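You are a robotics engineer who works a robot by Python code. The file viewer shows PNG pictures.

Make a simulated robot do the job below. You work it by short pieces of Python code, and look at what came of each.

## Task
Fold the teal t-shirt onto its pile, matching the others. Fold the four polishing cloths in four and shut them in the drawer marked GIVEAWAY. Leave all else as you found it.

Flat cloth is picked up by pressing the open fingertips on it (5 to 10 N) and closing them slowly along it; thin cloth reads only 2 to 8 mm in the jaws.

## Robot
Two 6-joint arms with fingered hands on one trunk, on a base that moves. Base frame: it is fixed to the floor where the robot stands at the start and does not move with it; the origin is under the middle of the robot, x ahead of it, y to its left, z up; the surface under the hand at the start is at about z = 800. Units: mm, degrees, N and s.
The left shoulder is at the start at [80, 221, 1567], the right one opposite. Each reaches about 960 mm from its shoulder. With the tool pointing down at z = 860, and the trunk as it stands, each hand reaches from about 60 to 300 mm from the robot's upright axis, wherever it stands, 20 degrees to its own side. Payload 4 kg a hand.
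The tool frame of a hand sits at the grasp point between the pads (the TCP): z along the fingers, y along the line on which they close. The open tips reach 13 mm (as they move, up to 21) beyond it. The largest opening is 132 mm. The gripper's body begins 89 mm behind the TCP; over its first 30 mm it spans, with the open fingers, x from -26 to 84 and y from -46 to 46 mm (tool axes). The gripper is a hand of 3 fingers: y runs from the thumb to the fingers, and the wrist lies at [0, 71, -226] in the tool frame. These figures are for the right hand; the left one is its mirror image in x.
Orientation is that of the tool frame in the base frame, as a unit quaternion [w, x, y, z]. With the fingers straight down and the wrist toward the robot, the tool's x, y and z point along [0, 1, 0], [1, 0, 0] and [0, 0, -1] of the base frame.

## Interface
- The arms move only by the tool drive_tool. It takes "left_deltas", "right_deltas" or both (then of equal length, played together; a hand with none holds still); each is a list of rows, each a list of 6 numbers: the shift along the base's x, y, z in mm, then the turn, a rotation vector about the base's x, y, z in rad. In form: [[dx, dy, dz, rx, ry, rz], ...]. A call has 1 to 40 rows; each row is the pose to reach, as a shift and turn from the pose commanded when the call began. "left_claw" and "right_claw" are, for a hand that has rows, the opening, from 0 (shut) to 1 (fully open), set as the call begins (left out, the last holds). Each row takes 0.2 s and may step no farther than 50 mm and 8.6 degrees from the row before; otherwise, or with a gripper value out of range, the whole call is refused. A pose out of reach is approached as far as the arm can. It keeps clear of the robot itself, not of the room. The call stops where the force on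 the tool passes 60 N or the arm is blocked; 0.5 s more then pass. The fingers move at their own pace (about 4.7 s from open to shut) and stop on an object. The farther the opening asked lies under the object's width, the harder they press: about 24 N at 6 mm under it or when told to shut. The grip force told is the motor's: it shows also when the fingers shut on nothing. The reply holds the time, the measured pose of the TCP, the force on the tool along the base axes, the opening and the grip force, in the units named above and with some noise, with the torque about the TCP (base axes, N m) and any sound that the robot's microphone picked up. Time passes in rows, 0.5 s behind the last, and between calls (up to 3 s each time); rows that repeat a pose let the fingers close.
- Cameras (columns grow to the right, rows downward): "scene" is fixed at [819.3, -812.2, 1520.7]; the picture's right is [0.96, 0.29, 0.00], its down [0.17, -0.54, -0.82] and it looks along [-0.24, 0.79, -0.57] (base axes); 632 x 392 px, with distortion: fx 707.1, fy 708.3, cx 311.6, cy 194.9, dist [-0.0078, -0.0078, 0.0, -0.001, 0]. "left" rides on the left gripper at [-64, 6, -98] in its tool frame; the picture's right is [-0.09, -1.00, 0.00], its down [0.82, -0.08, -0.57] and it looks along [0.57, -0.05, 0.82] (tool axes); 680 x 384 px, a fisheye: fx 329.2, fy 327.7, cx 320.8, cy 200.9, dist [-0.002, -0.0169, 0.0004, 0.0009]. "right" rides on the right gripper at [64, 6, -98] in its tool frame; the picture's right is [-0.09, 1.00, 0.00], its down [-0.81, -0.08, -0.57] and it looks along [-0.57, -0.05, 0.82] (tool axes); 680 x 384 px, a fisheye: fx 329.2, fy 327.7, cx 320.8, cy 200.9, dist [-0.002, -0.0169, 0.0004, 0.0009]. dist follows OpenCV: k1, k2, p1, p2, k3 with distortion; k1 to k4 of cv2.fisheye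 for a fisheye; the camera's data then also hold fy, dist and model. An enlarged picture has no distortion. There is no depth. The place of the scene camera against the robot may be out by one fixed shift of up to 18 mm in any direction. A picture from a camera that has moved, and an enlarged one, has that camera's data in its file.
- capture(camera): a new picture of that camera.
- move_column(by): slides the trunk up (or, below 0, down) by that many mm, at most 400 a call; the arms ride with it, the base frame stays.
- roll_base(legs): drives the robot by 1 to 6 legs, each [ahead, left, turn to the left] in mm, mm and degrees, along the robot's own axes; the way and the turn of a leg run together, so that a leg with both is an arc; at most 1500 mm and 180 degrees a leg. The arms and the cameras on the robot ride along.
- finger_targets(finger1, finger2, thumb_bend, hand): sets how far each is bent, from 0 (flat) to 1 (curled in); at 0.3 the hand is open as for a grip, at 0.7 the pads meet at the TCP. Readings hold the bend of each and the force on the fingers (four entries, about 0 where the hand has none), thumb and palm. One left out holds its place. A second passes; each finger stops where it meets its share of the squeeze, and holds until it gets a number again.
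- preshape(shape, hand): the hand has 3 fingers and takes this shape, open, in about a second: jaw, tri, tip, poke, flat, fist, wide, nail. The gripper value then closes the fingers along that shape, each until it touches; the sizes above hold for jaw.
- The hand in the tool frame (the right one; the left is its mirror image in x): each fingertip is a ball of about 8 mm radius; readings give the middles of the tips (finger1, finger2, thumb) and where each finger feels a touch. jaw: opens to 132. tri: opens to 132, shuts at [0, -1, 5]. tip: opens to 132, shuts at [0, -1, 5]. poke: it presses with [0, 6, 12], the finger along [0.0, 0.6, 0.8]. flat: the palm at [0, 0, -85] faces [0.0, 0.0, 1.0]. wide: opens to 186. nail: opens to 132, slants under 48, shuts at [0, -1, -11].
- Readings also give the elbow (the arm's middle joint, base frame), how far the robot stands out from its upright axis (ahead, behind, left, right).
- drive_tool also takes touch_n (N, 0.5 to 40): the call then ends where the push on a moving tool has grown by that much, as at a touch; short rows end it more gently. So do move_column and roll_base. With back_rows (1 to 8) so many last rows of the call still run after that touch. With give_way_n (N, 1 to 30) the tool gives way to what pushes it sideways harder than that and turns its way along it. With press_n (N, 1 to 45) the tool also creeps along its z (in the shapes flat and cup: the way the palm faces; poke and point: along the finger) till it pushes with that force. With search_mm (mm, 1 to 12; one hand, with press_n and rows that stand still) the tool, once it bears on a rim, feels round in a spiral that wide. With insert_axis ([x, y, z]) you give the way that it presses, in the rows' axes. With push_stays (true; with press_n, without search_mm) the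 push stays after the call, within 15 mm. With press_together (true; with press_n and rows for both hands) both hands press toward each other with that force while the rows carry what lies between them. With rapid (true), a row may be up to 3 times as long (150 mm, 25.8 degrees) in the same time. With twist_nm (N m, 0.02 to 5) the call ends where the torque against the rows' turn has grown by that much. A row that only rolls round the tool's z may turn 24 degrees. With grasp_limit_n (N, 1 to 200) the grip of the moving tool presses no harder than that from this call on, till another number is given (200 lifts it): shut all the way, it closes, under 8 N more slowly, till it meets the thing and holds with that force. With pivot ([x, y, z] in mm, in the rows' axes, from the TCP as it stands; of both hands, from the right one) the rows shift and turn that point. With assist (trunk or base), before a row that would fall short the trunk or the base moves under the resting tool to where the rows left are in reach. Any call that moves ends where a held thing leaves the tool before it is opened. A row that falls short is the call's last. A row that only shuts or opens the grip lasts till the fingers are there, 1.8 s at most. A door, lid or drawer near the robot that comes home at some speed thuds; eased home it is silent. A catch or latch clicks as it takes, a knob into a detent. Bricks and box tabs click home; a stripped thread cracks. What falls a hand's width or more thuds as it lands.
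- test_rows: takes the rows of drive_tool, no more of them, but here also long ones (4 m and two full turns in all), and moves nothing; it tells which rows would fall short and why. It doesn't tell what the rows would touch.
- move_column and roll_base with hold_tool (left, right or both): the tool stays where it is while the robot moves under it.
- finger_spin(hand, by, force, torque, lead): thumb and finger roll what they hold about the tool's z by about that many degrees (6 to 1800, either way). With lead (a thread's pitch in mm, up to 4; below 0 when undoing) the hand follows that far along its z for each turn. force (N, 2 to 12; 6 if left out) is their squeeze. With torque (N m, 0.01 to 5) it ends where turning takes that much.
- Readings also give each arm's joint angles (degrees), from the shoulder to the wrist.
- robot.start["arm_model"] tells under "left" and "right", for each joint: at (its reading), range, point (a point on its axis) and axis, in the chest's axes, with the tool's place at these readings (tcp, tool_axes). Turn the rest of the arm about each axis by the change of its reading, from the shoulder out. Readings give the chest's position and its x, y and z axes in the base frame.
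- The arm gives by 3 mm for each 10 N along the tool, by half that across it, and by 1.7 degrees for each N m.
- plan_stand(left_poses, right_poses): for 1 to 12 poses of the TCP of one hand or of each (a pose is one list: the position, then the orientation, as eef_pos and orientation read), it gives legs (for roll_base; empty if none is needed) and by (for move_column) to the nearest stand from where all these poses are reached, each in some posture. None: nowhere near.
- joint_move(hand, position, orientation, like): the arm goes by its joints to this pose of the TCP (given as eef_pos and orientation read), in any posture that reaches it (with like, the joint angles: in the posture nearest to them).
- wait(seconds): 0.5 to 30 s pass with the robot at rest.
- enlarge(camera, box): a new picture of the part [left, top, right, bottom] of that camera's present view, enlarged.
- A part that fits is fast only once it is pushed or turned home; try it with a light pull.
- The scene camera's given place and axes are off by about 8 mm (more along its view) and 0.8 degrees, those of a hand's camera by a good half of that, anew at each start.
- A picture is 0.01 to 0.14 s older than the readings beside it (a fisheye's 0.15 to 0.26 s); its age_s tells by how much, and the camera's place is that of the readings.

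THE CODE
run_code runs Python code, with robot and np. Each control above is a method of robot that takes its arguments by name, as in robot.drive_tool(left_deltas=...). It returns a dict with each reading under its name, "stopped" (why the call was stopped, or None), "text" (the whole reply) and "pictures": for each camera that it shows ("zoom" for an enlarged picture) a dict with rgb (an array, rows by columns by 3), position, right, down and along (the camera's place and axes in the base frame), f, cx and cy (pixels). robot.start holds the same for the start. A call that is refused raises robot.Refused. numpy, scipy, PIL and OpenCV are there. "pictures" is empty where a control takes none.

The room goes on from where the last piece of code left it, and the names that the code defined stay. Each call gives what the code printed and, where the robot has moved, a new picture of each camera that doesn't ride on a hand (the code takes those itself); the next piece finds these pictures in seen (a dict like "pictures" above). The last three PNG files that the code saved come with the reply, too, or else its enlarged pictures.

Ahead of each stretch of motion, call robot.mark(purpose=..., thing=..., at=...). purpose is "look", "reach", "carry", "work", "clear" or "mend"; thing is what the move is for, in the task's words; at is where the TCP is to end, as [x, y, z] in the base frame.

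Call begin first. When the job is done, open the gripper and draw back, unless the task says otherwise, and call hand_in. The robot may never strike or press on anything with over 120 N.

Request:
begin()

```text
The code runs in /workdir/runs/start0.
t: 0.0
left_eef_pos: [630.9, 251.6, 985.5]
left_orientation: [0.001, 0.707, 0.707, -0.001]
left_ft_force: [0.0, 0.0, 0.0]
left_wrist_torque: [0.0, 0.0, 0.0]
left_finger_gap: 131.8
left_gripper_force: 0.0
left_shape: jaw
left_bend: [0.3, 0.3, 0.3]
left_finger forces: [0.0, 0.0, 0.1, 0.0, 0.0, 0.2]
left_fingertips: [[-12.0, 73.6, 5.4], [12.1, 74.0, 5.1], [-0.4, -75.4, 4.0]]
left_joint angles: [2.9, 45.7, 0.0, 30.4, -1.9, -115.9, -3.3]
left_elbow: [375.0, 235.9, 1332.0]
right_eef_pos: [540.3, -226.1, 898.8]
right_orientation: [0.0, 0.707, 0.707, -0.001]
right_ft_force: [0.0, 0.0, 0.0]
right_wrist_torque: [0.0, 0.0, 0.0]
right_finger_gap: 131.8
right_gripper_force: 0.1
right_shape: jaw
right_bend: [0.3, 0.3, 0.3]
right_finger forces: [0.1, 0.0, 0.0, 0.0, 0.0, 0.0]
right_fingertips: [[11.9, 73.5, 4.8], [-12.0, 73.8, 5.8], [0.6, -74.5, 3.7]]
right_joint angles: [0.6, 27.5, 0.0, 47.4, -0.4, -114.8, -0.6]
right_elbow: [287.0, -223.0, 1252.0]
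trunk travel left (down, up): [-819.0, 21.0]
robot x, y, heading: [-1.1, -1.9, 0.0]
stands out: [760.0, 290.0, 300.0, 290.0]
chest position: [5.4, 0.0, 1566.8]
chest axes: [[1.0, 0.0, -0.0035], [0.0, 1.0, -0.0001], [0.0035, 0.0001, 1.0]]
at 0 s; pictures: scene
```

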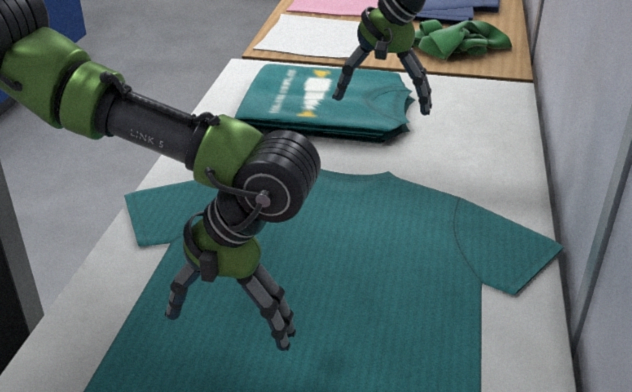

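```python
import numpy as np, cv2, json
from PIL import Image
print(robot.start.keys())
print(robot.start['arm_model'])
def save(p,name,scale=1):
    im=Image.fromarray(p['rgb'])
    if scale!=1: im=im.resize((int(im.width*scale),int(im.height*scale)),Image.LANCZOS)
    im.save(name)
P={}
for c in ['scene','left','right']:
    r=robot.capture(camera=c)
    p=r['pictures'][c]; P[c]=p
    print(c,{k:v for k,v in p.items() if k!='rgb'})
    save(p,c+'.png',2)
print(r['text'])
```

```text
dict_keys(['stopped', 'text', 't', 'left_eef_pos', 'left_orientation', 'left_ft_force', 'left_wrist_torque', 'left_finger_gap', 'left_gripper_force', 'left_shape', 'left_bend', 'left_finger forces', 'left_fingertips', 'left_joint angles', 'left_elbow', 'right_eef_pos', 'right_orientation', 'right_ft_force', 'right_wrist_torque', 'right_finger_gap', 'right_gripper_force', 'right_shape', 'right_bend', 'right_finger forces', 'right_fingertips', 'right_joint angles', 'right_elbow', 'trunk travel left (down, up)', 'robot x, y, heading', 'stands out', 'chest position', 'chest axes', 'pictures', 'arm_model'])
{'left': {'at': [2.93, 45.74, 0.0, 30.42, -1.91, -115.88, -3.27], 'range': [[-107.0, 107.0], [-66.0, 124.0], [0.0, 0.0], [2.0, 147.0], [-164.0, 164.0], [-115.0, 115.0], [-172.0, 172.0]], 'point': [[74.2, 220.7, 104.0], [74.6, 220.7, 0.4], [155.3, 224.8, -77.8], [370.0, 235.8, -233.1], [467.3, 240.8, -295.8], [693.0, 252.3, -350.6], [648.4, 252.1, -404.6]], 'axis': [[-0.0035, -0.0001, 1.0], [0.0511, -0.9987, 0.0001], [0.0, 0.0, 0.0], [0.0511, -0.9987, 0.0001], [-0.9705, -0.0496, 0.2359], [0.0432, -0.9985, -0.0323], [0.637, 0.0027, 0.7709]], 'slides': [False, False, False, False, False, False, False], 'tcp': [624.0, 251.5, -576.8], 'tool_axes': [[0.0008, 1.0, -0.0041], [1.0, -0.0008, 0.0075],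 [0.0075, -0.0041, -1.0]]}, 'right': {'at': [0.56, 27.52, 0.0, 47.45, -0.42, -114.82, -0.55], 'range': [[-107.0, 107.0], [-66.0, 124.0], [0.0, 0.0], [2.0, 147.0], [-164.0, 164.0], [-115.0, 115.0], [-172.0, 172.0]], 'point': [[74.2, -221.0, 104.0], [74.6, -220.9, 0.4], [126.9, -221.5, -99.2], [282.6, -223.0, -313.9], [378.6, -223.9, -378.6], [603.5, -226.1, -438.2], [558.8, -226.1, -492.1]], 'axis': [[0.0035, 0.0001, -1.0], [-0.0098, -1.0, -0.0001], [0.0, 0.0, 0.0], [-0.0098, -1.0, -0.0001], [0.9666, -0.0095, -0.256], [-0.008, -0.9999, 0.007], [-0.6382, -0.0003, -0.7698]], 'slides': [False, False, False, False, False, False, False], 'tcp': [534.1, -226.3, -664.2], 'tool_axes': [[0.0005, 1.0, -0.0009], [1.0, -0.0005, 0.0059], [0.0059, -0.0009, -1.0]]}}
scene {'position': array([ 819.3, -812.2, 1520.7]), 'right': array([0.9568, 0.2909, 0.    ]), 'down': array([ 0.1656, -0.5445, -0.8222]), 'along': array([-0.2392,  0.7867, -0.5692]), 'f': 707.1, 'cx': 311.6, 'cy': 194.9, 'fy': 708.3, 'dist': array([-0.0078, -0.0078,  0.    , -0.001 ,  0.    ]), 'model': 'radial', 'age_s': 0.099}
left {'position': array([ 636.7,  189.2, 1083.7]), 'right': array([-9.959e-01, -9.130e-02, -4.000e-04]), 'down': array([-0.0751,  0.817 ,  0.5718]), 'along': array([-0.0519,  0.5695, -0.8204]), 'f': 329.2, 'cx': 320.8, 'cy': 200.9, 'fy': 327.7, 'dist': array([-0.002 , -0.0169,  0.0004,  0.0009]), 'model': 'fisheye', 'age_s': 0.237}
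right {'position': array([ 545.5, -162. ,  996.7]), 'right': array([ 0.9955, -0.0942, -0.0012]), 'down': array([-0.0763, -0.8138,  0.5761]), 'along': array([-0.0552, -0.5734, -0.8174]), 'f': 329.2, 'cx': 320.8, 'cy': 200.9, 'fy': 327.7, 'dist': array([-0.002 , -0.0169,  0.0004,  0.0009]), 'model': 'fisheye', 'age_s': 0.175}
taken
at 0 s; pictures: scene.png, left.png, right.png
```

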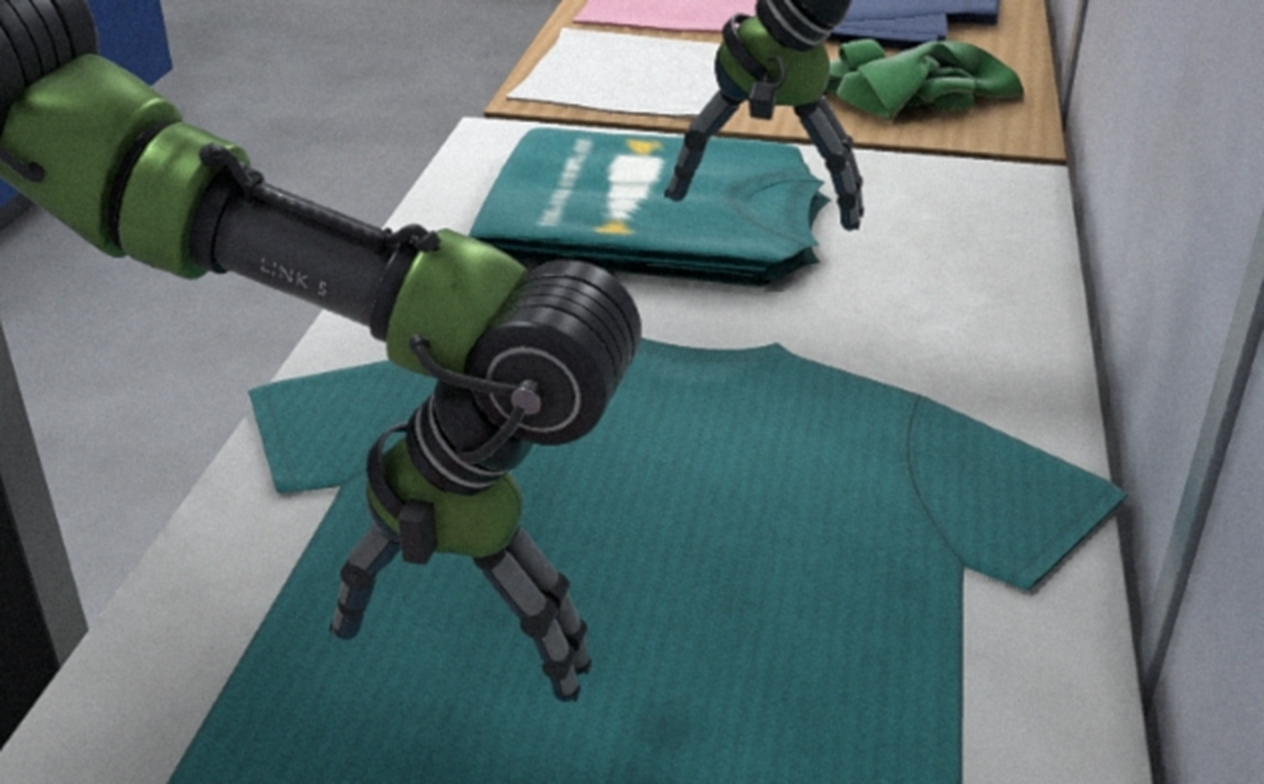

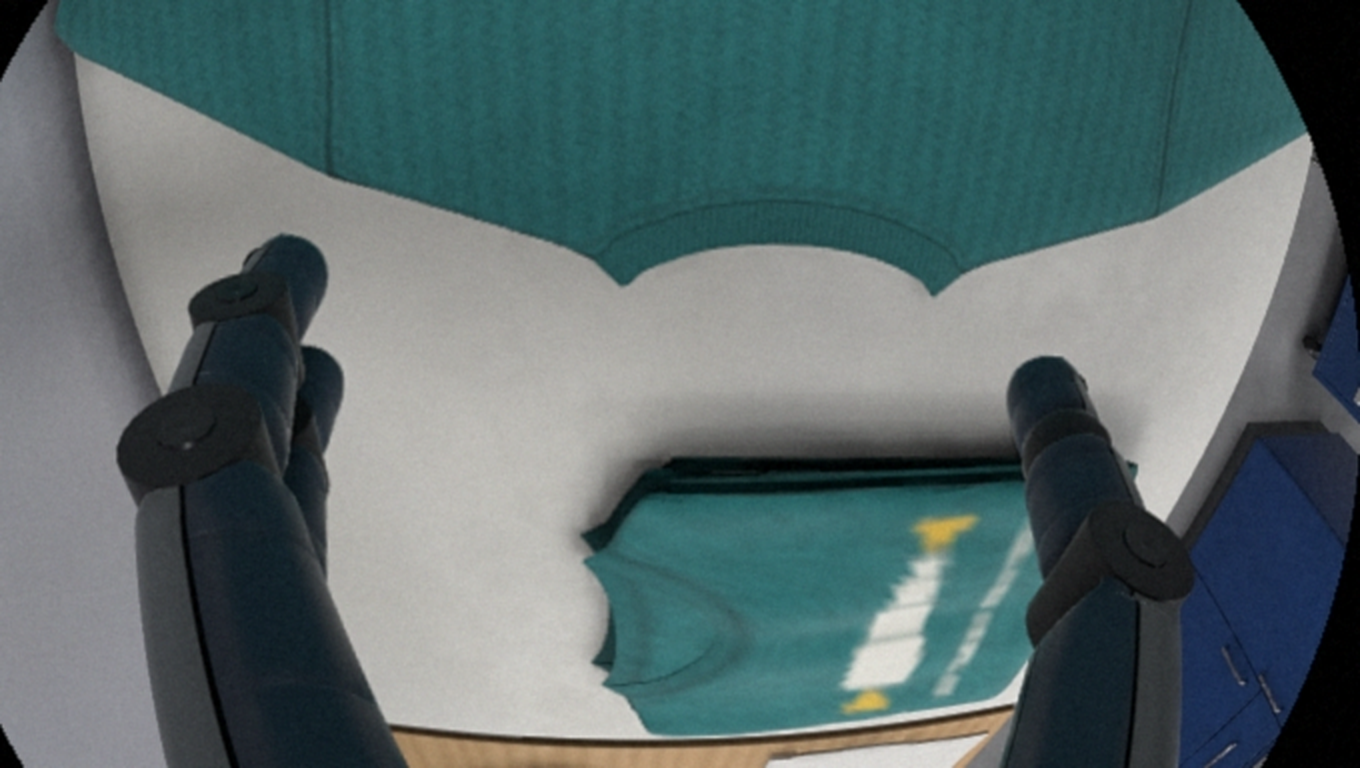

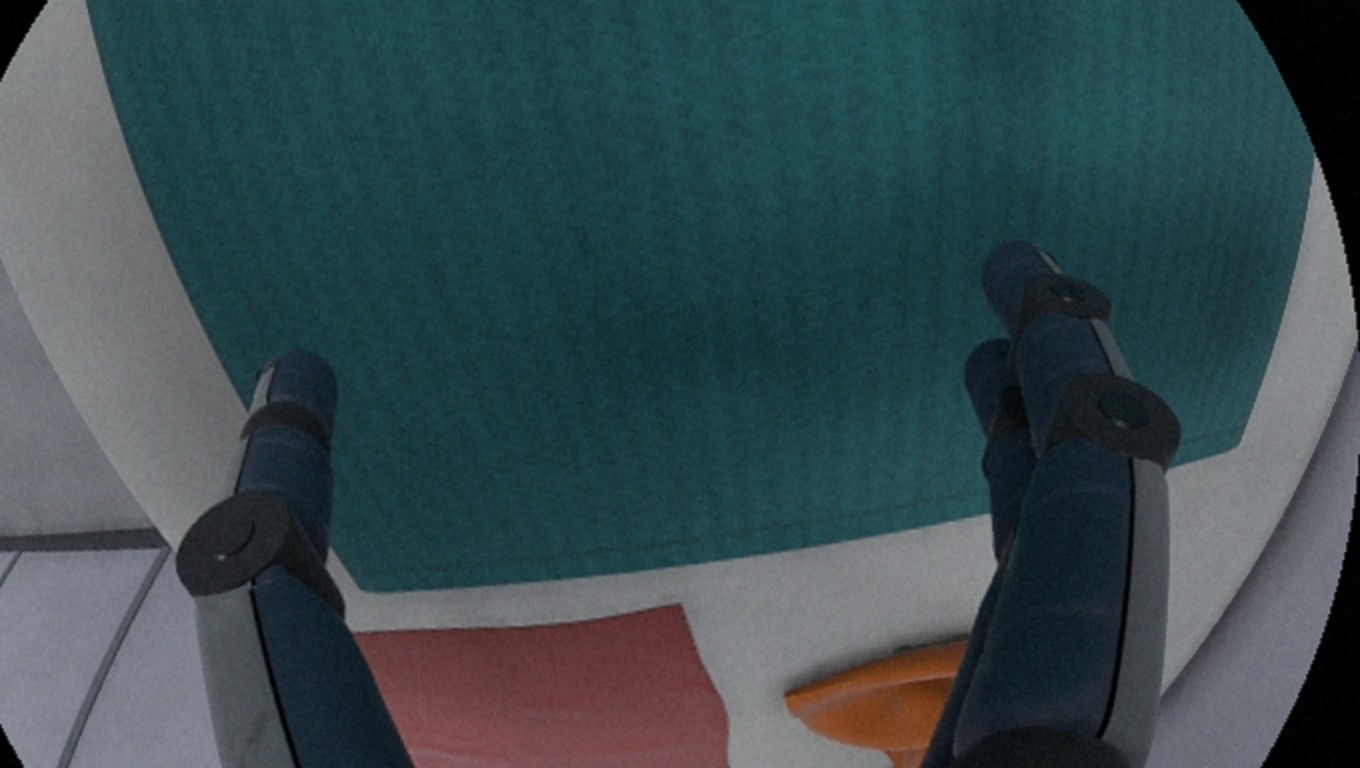

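```python
def proj(p,X):
    X=np.asarray(X,float); d=X-p['position']
    x=d@p['right']; y=d@p['down']; z=d@p['along']
    fy=p.get('fy',p['f']); k=p.get('dist',None)
    if p.get('model')=='fisheye':
        r=np.hypot(x,y); th=np.arctan2(r,z)
        td=th*(1+k[0]*th**2+k[1]*th**4+k[2]*th**6+k[3]*th**8)
        s=td/np.maximum(r,1e-9)
        u=p['f']*x*s+p['cx']; v=fy*y*s+p['cy']
        bad=th>1.25
    else:
        zz=np.where(z>1,z,1); a=x/zz; b=y/zz
        if k is not None and len(k)==5:
            r2=a*a+b*b; rad=1+k[0]*r2+k[1]*r2**2+k[4]*r2**3
            a,b=a*rad+2*k[2]*a*b+k[3]*(r2+2*a*a), b*rad+k[2]*(r2+2*b*b)+2*k[3]*a*b
            bad=(z<=1)|(r2>3)
        else: bad=z<=1
        u=p['f']*a+p['cx']; v=fy*b+p['cy']
    u=np.where(bad,-1e4,u); v=np.where(bad,-1e4,v)
    return np.stack([u,v],-1)
def ray(p,u,v):
    fy=p.get('fy',p['f']); k=p.get('dist',None)
    a=(u-p['cx'])/p['f']; b=(v-p['cy'])/fy
    if p.get('model')=='fisheye':
        td=np.hypot(a,b); th=td
        for i in range(20): th=td/(1+k[0]*th**2+k[1]*th**4+k[2]*th**6+k[3]*th**8)
        s=np.sin(th)/max(td,1e-9); d=np.array([a*s,b*s,np.cos(th)])
    else:
        if k is not None and len(k)==5:
            a,b=cv2.undistortPoints(np.array([[[a,b]]],float),np.eye(3),np.array(k,float))[0,0]
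        d=np.array([a,b,1.]); d/=np.linalg.norm(d)
    return d[0]*p['right']+d[1]*p['down']+d[2]*p['along']
def hit(p,u,v,z=800):
    d=ray(p,u,v); t=(z-p['position'][2])/d[2]; return p['position']+t*d
def tri(obs):
    A=np.zeros((3,3)); b=np.zeros(3)
    for p,u,v in obs:
        d=ray(p,u,v); M=np.eye(3)-np.outer(d,d); A+=M; b+=M@p['position']
    X=np.linalg.solve(A,b)
    return X,[np.linalg.norm(np.cross(X-p['position'],ray(p,u,v))) for p,u,v in obs]
def ortho(p,xr,yr,z=800,s=1.0,grid=100,name=None):
    # picture: up = +x, left = +y
    xs=np.arange(xr[1],xr[0],-1/s); ys=np.arange(yr[1],yr[0],-1/s)
    Xg,Yg=np.meshgrid(xs,ys,indexing='ij')
    uv=proj(p,np.stack([Xg,Yg,np.full_like(Xg,z)],-1)).astype(np.float32)
    im=cv2.remap(p['rgb'],uv[...,0],uv[...,1],cv2.INTER_CUBIC)
    im=np.ascontiguousarray(im)
    if grid:
        ov=im.copy()
        for x in np.arange(np.ceil(xr[0]/grid)*grid,xr[1],grid):
            r=int((xr[1]-x)*s); cv2.line(ov,(0,r),(im.shape[1],r),(255,255,0),1)
        for y in np.arange(np.ceil(yr[0]/grid)*grid,yr[1],grid):
            c=int((yr[1]-y)*s); cv2.line(ov,(c,0),(c,im.shape[0]),(255,255,0),1)
        im=cv2.addWeighted(ov,0.35,im,0.65,0)
        for x in np.arange(np.ceil(xr[0]/grid)*grid,xr[1],grid):
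            r=int((xr[1]-x)*s); cv2.putText(im,str(int(x)),(2,r-2),0,0.45,(255,60,60),1)
        for y in np.arange(np.ceil(yr[0]/grid)*grid,yr[1],grid):
            c=int((yr[1]-y)*s); cv2.putText(im,str(int(y)),(c+2,12),0,0.45,(255,60,60),1)
    if name: Image.fromarray(im).save(name)
    return im
for c in P: ortho(P[c],(100,1050),(-900,1200),s=0.75,name='o_'+c+'.png')
```

```text
at 0 s; pictures: o_scene.png, o_left.png, o_right.png
```

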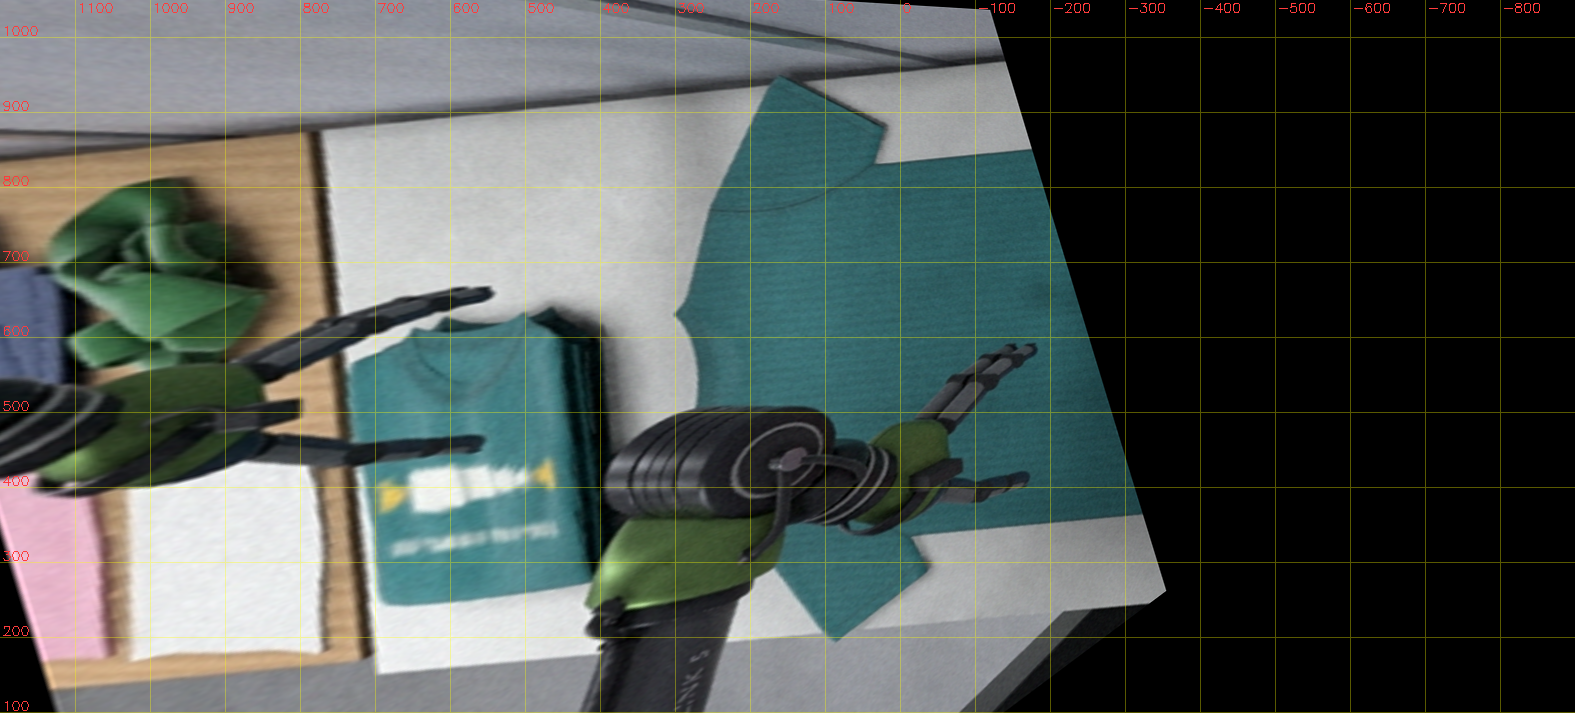

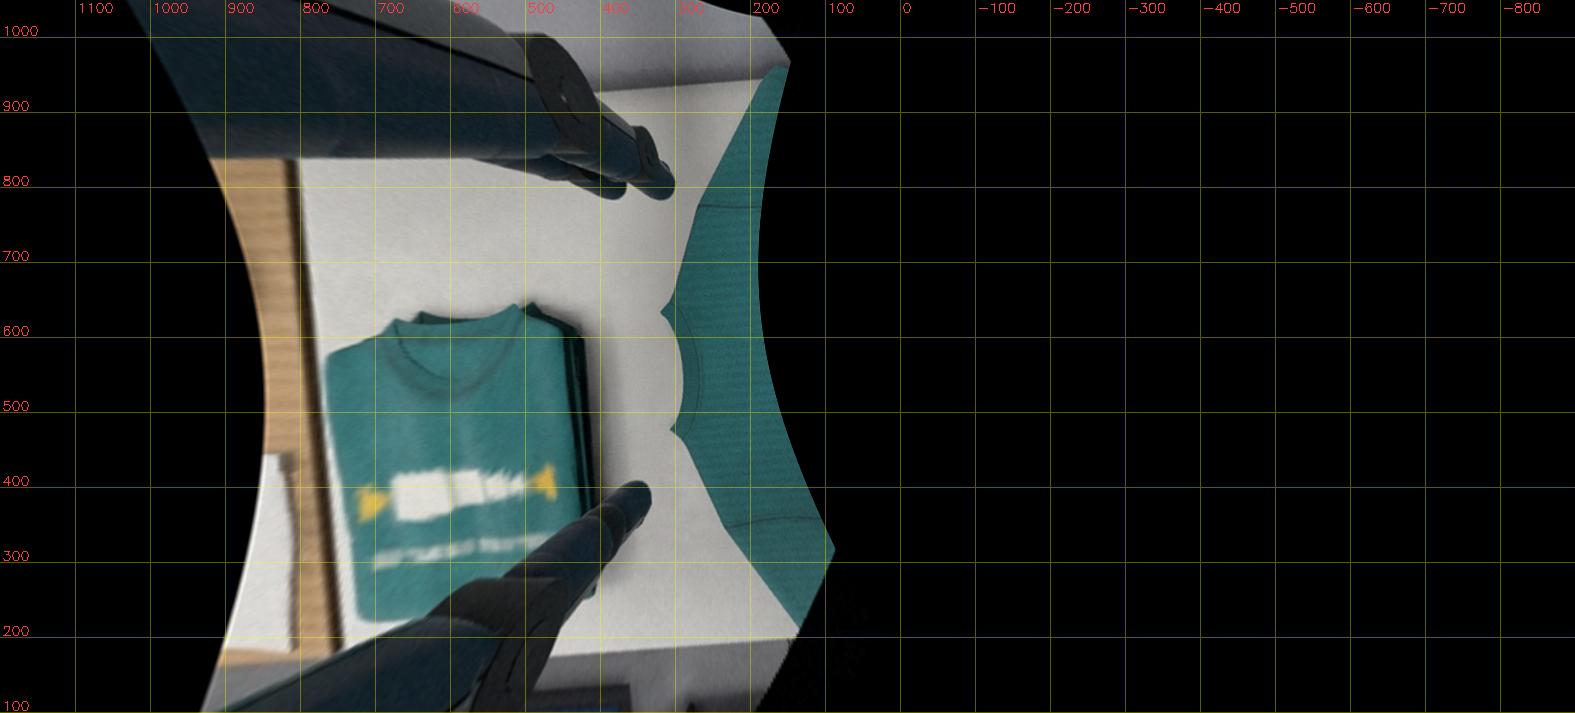

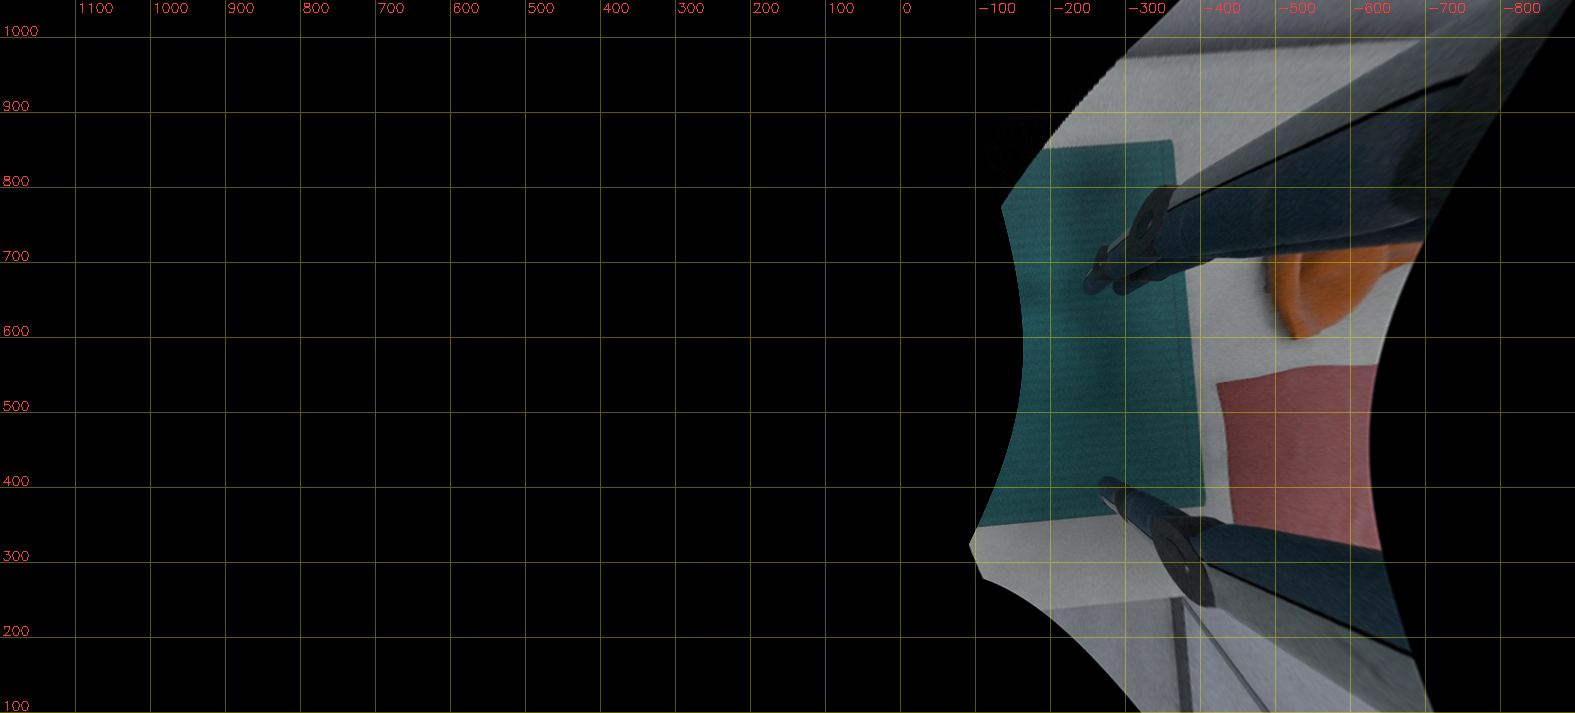

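```python
def zoom(cam,box,name):
    r=robot.enlarge(camera=cam,box=list(box)); p=r['pictures']['zoom']; save(p,name); return p
z1=zoom('scene',(220,50,430,160),'z1.png'); print({k:v for k,v in z1.items() if k!='rgb'},z1['rgb'].shape)
z2=zoom('scene',(230,0,550,90),'z2.png')
z3=zoom('left',(540,120,680,384),'z3.png')
```

```text
{'position': array([ 819.3, -812.2, 1520.7]), 'right': array([0.9568, 0.2909, 0.    ]), 'down': array([ 0.1656, -0.5445, -0.8222]), 'along': array([-0.2392,  0.7867, -0.5692]), 'f': 2126.9, 'cx': 275.3, 'cy': 464.7, 'age_s': 0.099} (389, 632, 3)
at 0 s; pictures: z1.png, z2.png, z3.png
```

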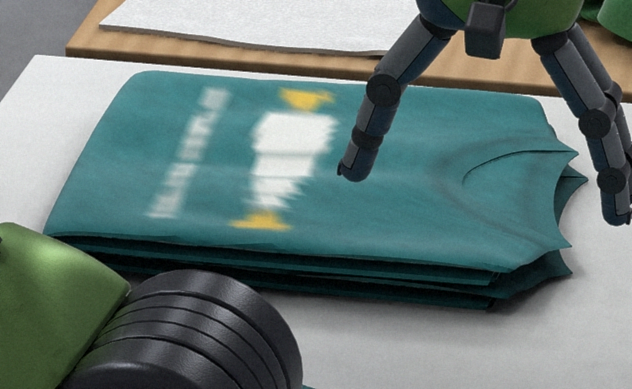

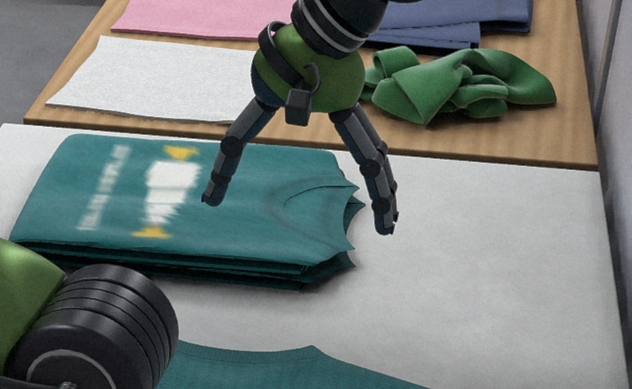

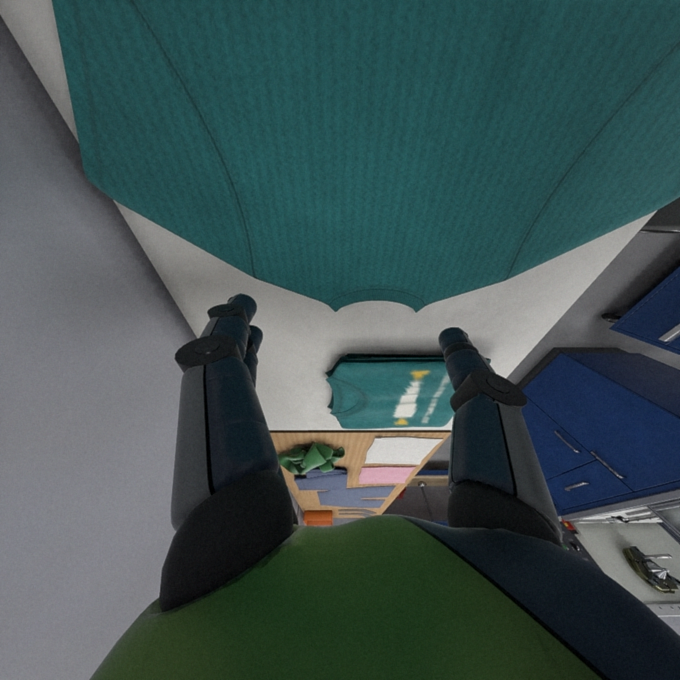

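```python
print({k:v for k,v in z3.items() if k!='rgb'})
z4=zoom('right',(0,120,140,384),'z4.png'); print({k:v for k,v in z4.items() if k!='rgb'})
z5=zoom('right',(170,280,500,384),'z5.png'); print({k:v for k,v in z5.items() if k!='rgb'})
z6=zoom('left',(190,330,520,384),'z6.png'); print({k:v for k,v in z6.items() if k!='rgb'})
```

```text
{'position': array([ 636.7,  189.2, 1083.7]), 'right': array([-9.959e-01, -9.130e-02, -4.000e-04]), 'down': array([-0.0751,  0.817 ,  0.5718]), 'along': array([-0.0519,  0.5695, -0.8204]), 'f': 158.5, 'cx': 339.9, 'cy': 339.9, 'age_s': 0.237}
{'position': array([ 545.5, -162. ,  996.7]), 'right': array([ 0.9955, -0.0942, -0.0012]), 'down': array([-0.0763, -0.8138,  0.5761]), 'along': array([-0.0552, -0.5734, -0.8174]), 'f': 266.8, 'cx': 572.0, 'cy': 107.7, 'age_s': 0.175}
{'position': array([ 545.5, -162. ,  996.7]), 'right': array([ 0.9955, -0.0942, -0.0012]), 'down': array([-0.0763, -0.8138,  0.5761]), 'along': array([-0.0552, -0.5734, -0.8174]), 'f': 539.0, 'cx': 303.5, 'cy': 80.2, 'age_s': 0.175}
{'position': array([ 636.7,  189.2, 1083.7]), 'right': array([-9.959e-01, -9.130e-02, -4.000e-04]), 'down': array([-0.0751,  0.817 ,  0.5718]), 'along': array([-0.0519,  0.5695, -0.8204]), 'f': 530.3, 'cx': 252.9, 'cy': 31.9, 'age_s': 0.237}
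at 0 s; pictures: z4.png, z5.png, z6.png
```

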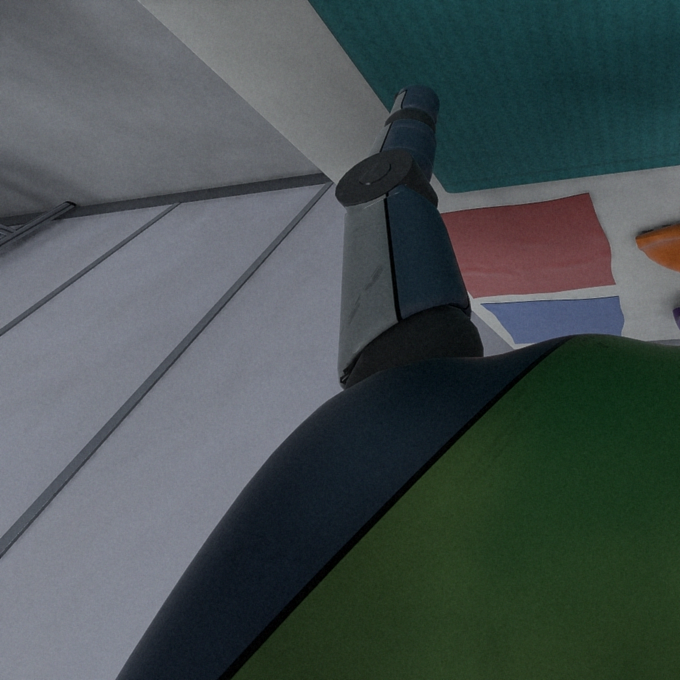

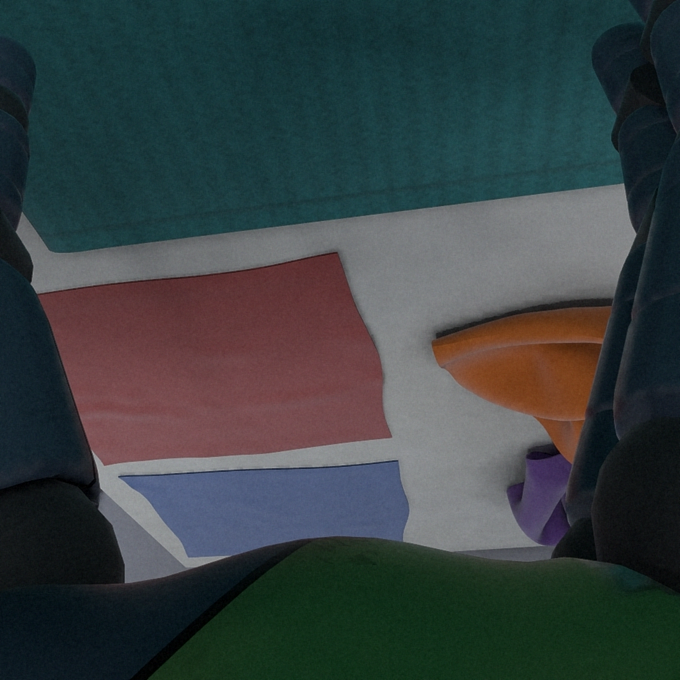

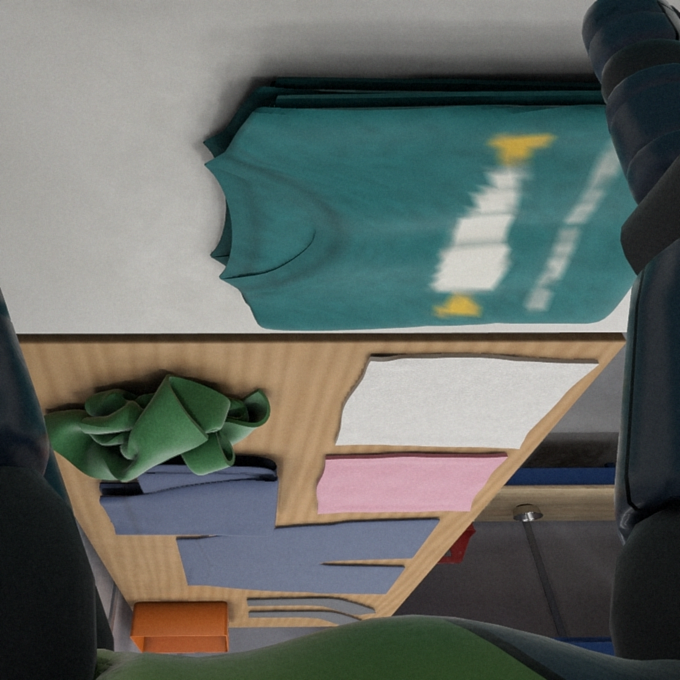

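```python
a=ortho(z6,(0,1050),(300,2400),s=0.7,name='o1.png')
a=ortho(z4,(100,1050),(-1200,0),s=0.8,name='o2.png')
a=ortho(z5,(100,1050),(-1200,0),s=0.8,name='o3.png')
```

```text
at 0 s; pictures: o1.png, o2.png, o3.png
```

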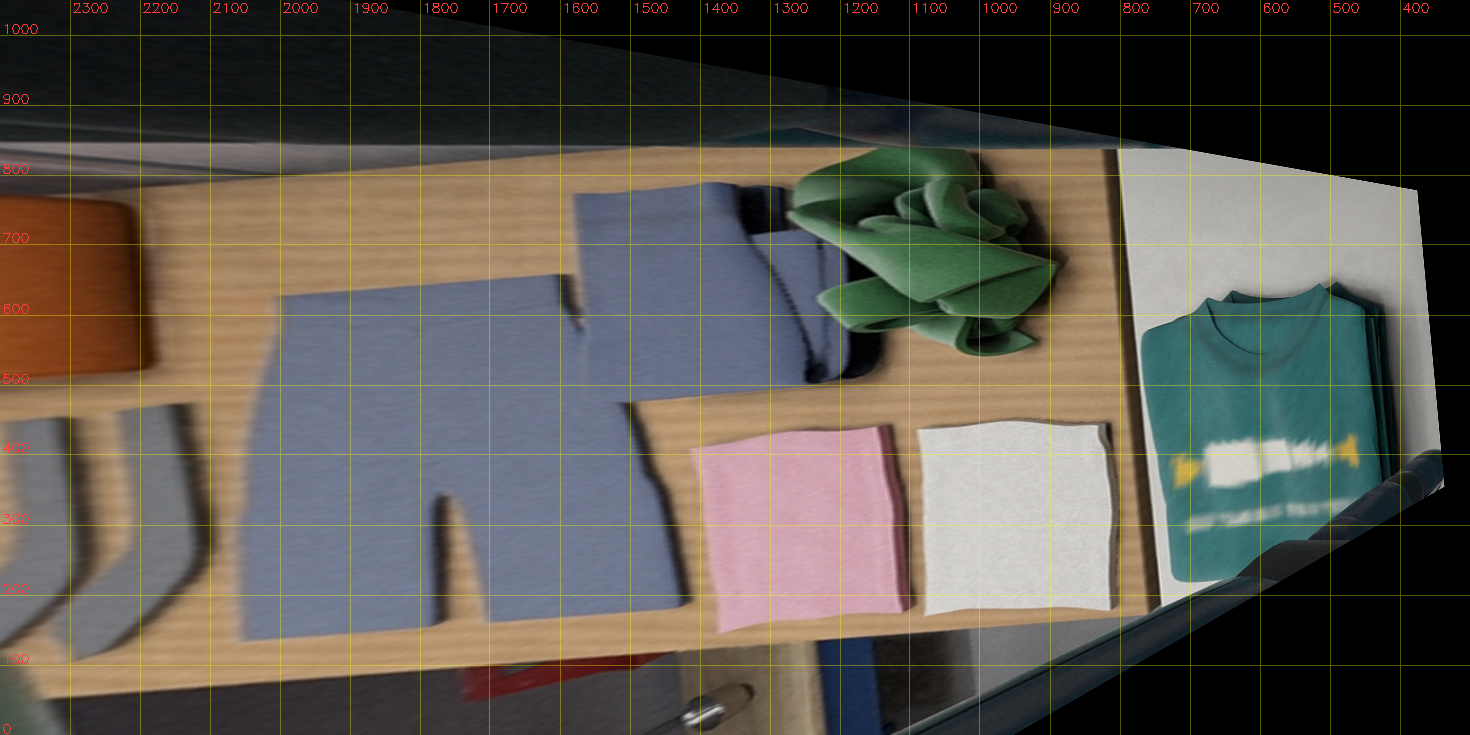

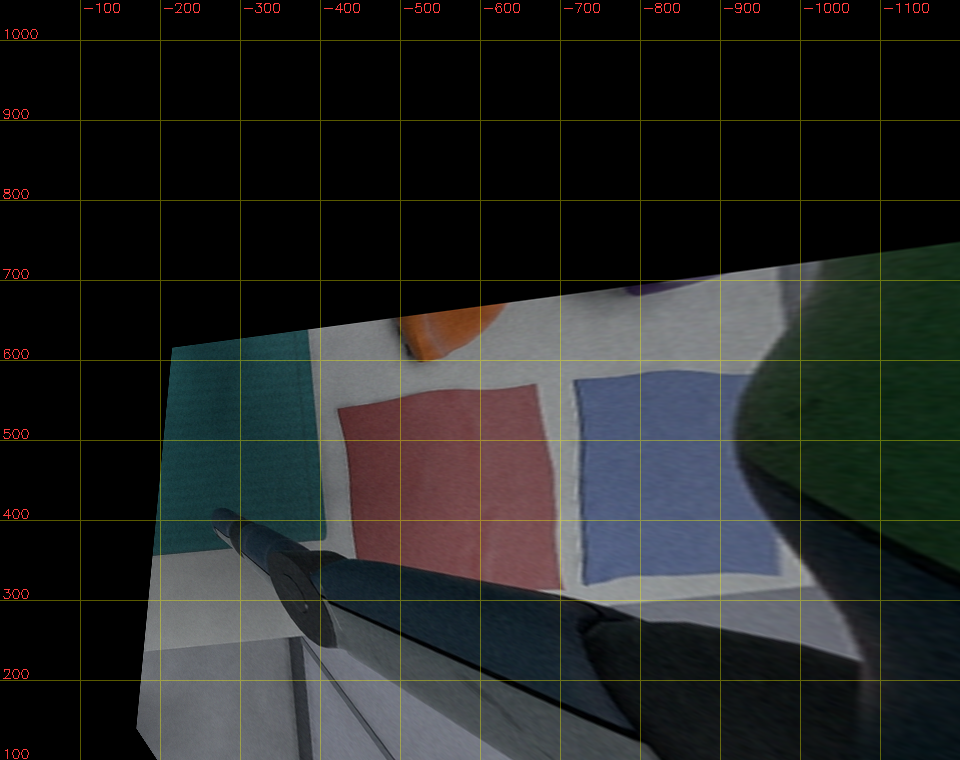

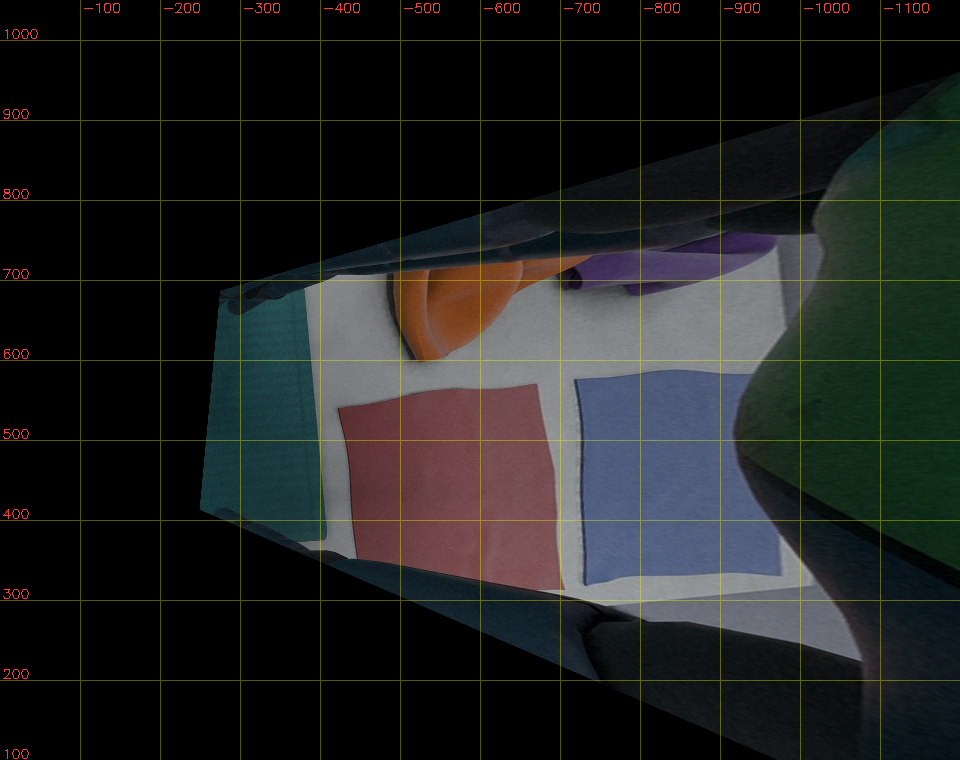

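```python
z7=zoom('left',(600,230,680,384),'z7.png'); print({k:v for k,v in z7.items() if k!='rgb'})
z8=zoom('left',(560,330,660,384),'z8.png'); print({k:v for k,v in z8.items() if k!='rgb'})
z9=zoom('scene',(0,0,130,120),'z9.png'); print({k:v for k,v in z9.items() if k!='rgb'})
```

```text
{'position': array([ 636.7,  189.2, 1083.7]), 'right': array([-9.959e-01, -9.130e-02, -4.000e-04]), 'down': array([-0.0751,  0.817 ,  0.5718]), 'along': array([-0.0519,  0.5695, -0.8204]), 'f': 336.1, 'cx': -41.0, 'cy': -41.0, 'age_s': 0.237}
{'position': array([ 636.7,  189.2, 1083.7]), 'right': array([-9.959e-01, -9.130e-02, -4.000e-04]), 'down': array([-0.0751,  0.817 ,  0.5718]), 'along': array([-0.0519,  0.5695, -0.8204]), 'f': 420.0, 'cx': -220.8, 'cy': -220.8, 'age_s': 0.237}
{'position': array([ 819.3, -812.2, 1520.7]), 'right': array([0.9568, 0.2909, 0.    ]), 'down': array([ 0.1656, -0.5445, -0.8222]), 'along': array([-0.2392,  0.7867, -0.5692]), 'f': 2291.2, 'cx': 1046.1, 'cy': 631.6, 'age_s': 0.099}
at 0 s; pictures: z7.png, z8.png, z9.png
```

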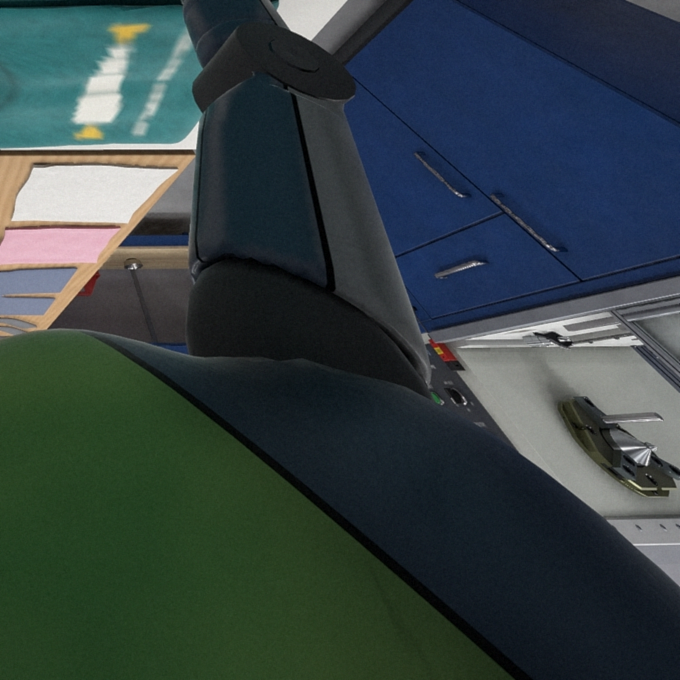

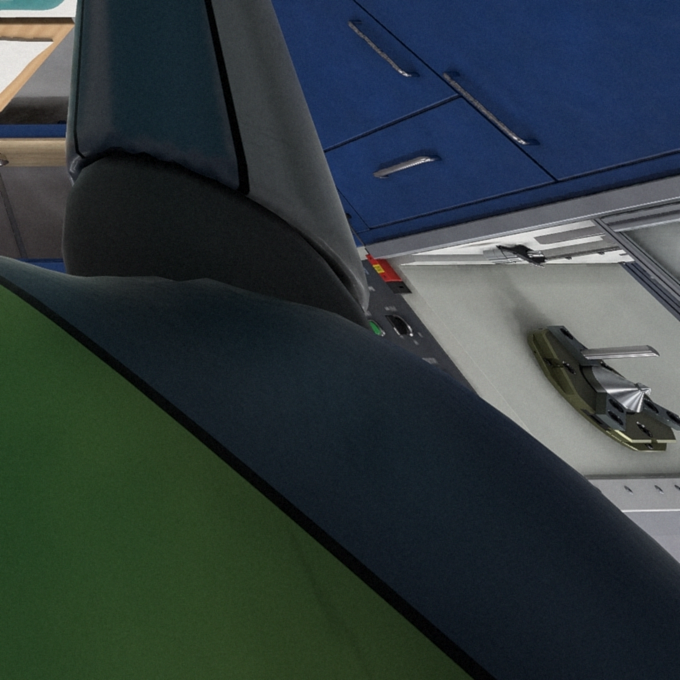

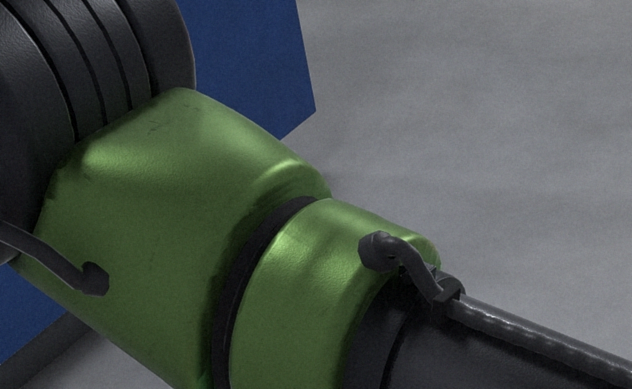

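```python
def view(ps,az,el,f=500,w=1200,h=800,name=None,gain=1.0):
    az=np.radians(az); el=np.radians(el)
    al=np.array([np.cos(az)*np.cos(el),np.sin(az)*np.cos(el),np.sin(el)])
    rt=np.array([np.sin(az),-np.cos(az),0]); dn=np.cross(al,rt)
    U,V=np.meshgrid(np.arange(w)-w/2,np.arange(h)-h/2)
    D=al+U[...,None]/f*rt+V[...,None]/f*dn
    out=np.zeros((h,w,3),np.uint8)
    for p in ps:
        uv=proj(p,p['position']+1000*D).astype(np.float32)
        im=cv2.remap(p['rgb'],uv[...,0],uv[...,1],cv2.INTER_CUBIC)
        H,W=p['rgb'].shape[:2]
        m=(uv[...,0]>=0)&(uv[...,0]<W-1)&(uv[...,1]>=0)&(uv[...,1]<H-1)
        out[m]=im[m]
    out=np.clip(out*gain,0,255).astype(np.uint8)
    if name: Image.fromarray(out).save(name)
    return dict(rgb=out,position=ps[0]['position'],right=rt,down=dn,along=al,f=f,cx=w/2,cy=h/2)
v1=view([z3,z7,z8,z6],125,-25,f=500,name='v1.png')
z10=zoom('right',(0,0,680,384),'z10.png')
v2=view([z10,z4,z5],-125,-35,f=450,name='v2.png',gain=1.4)
```

```text
at 0 s; pictures: v1.png, z10.png, v2.png
```

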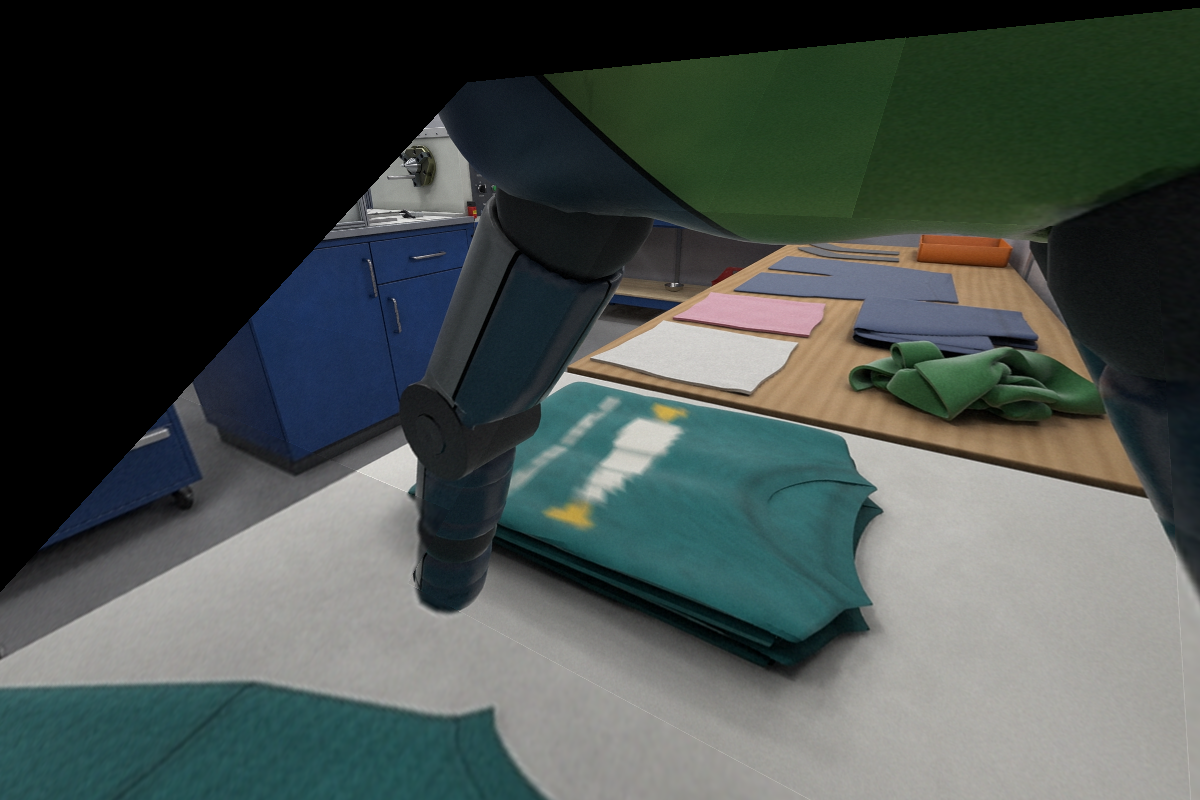

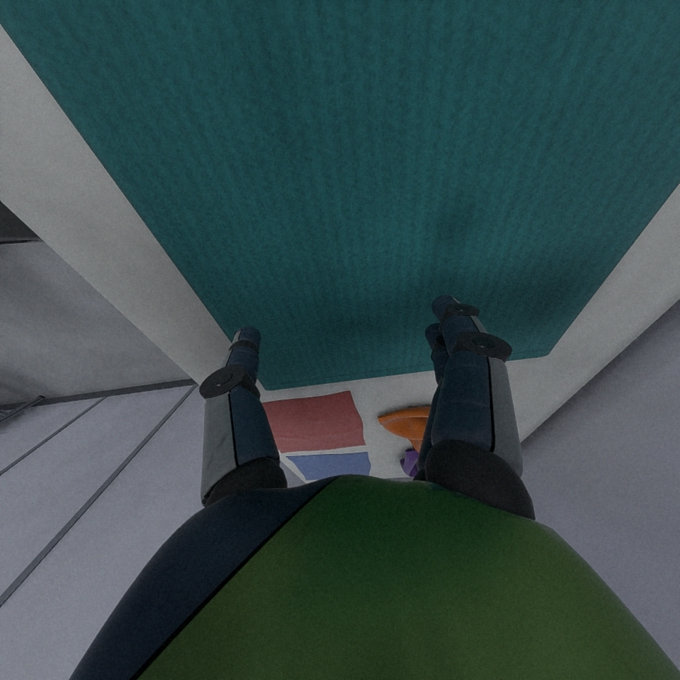

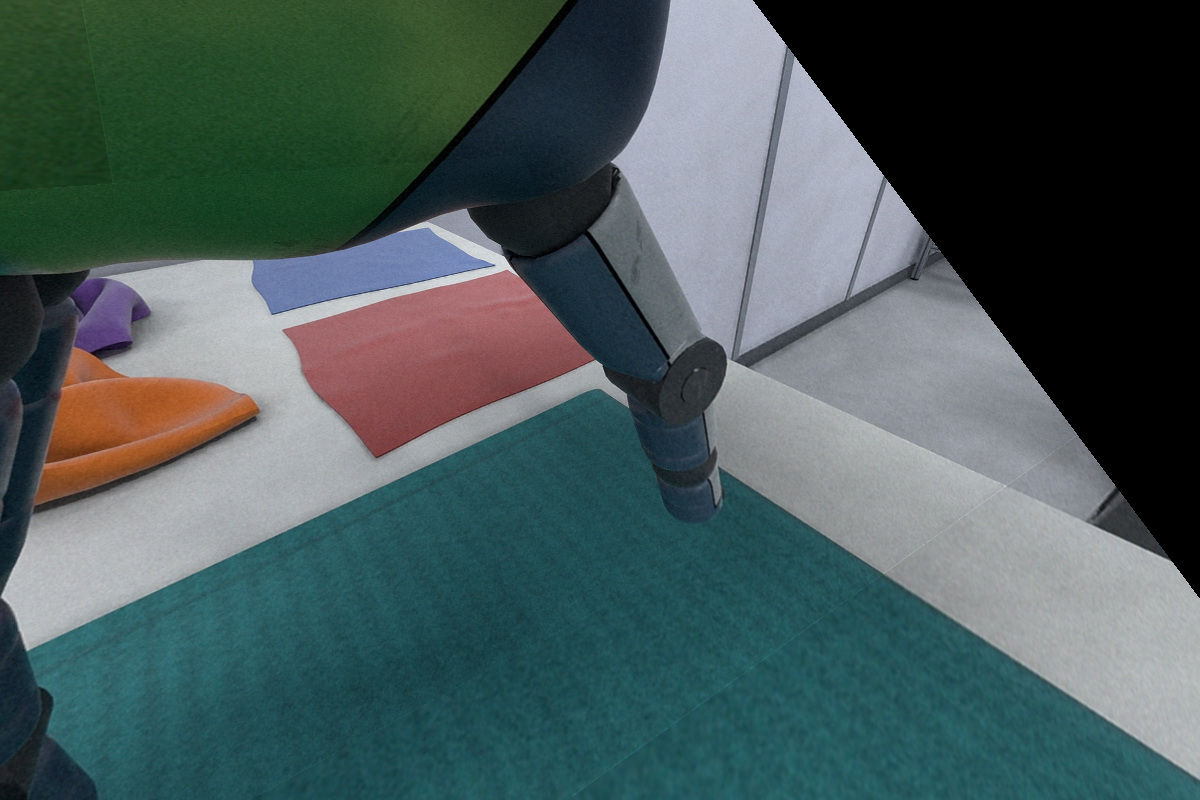

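```python
za=zoom('scene',(340,70,430,150),'za.png')
zb=zoom('scene',(230,55,340,140),'zb.png')
zc=zoom('left',(280,215,420,375),'zc.png')
```

```text
at 0 s; pictures: za.png, zb.png, zc.png
```

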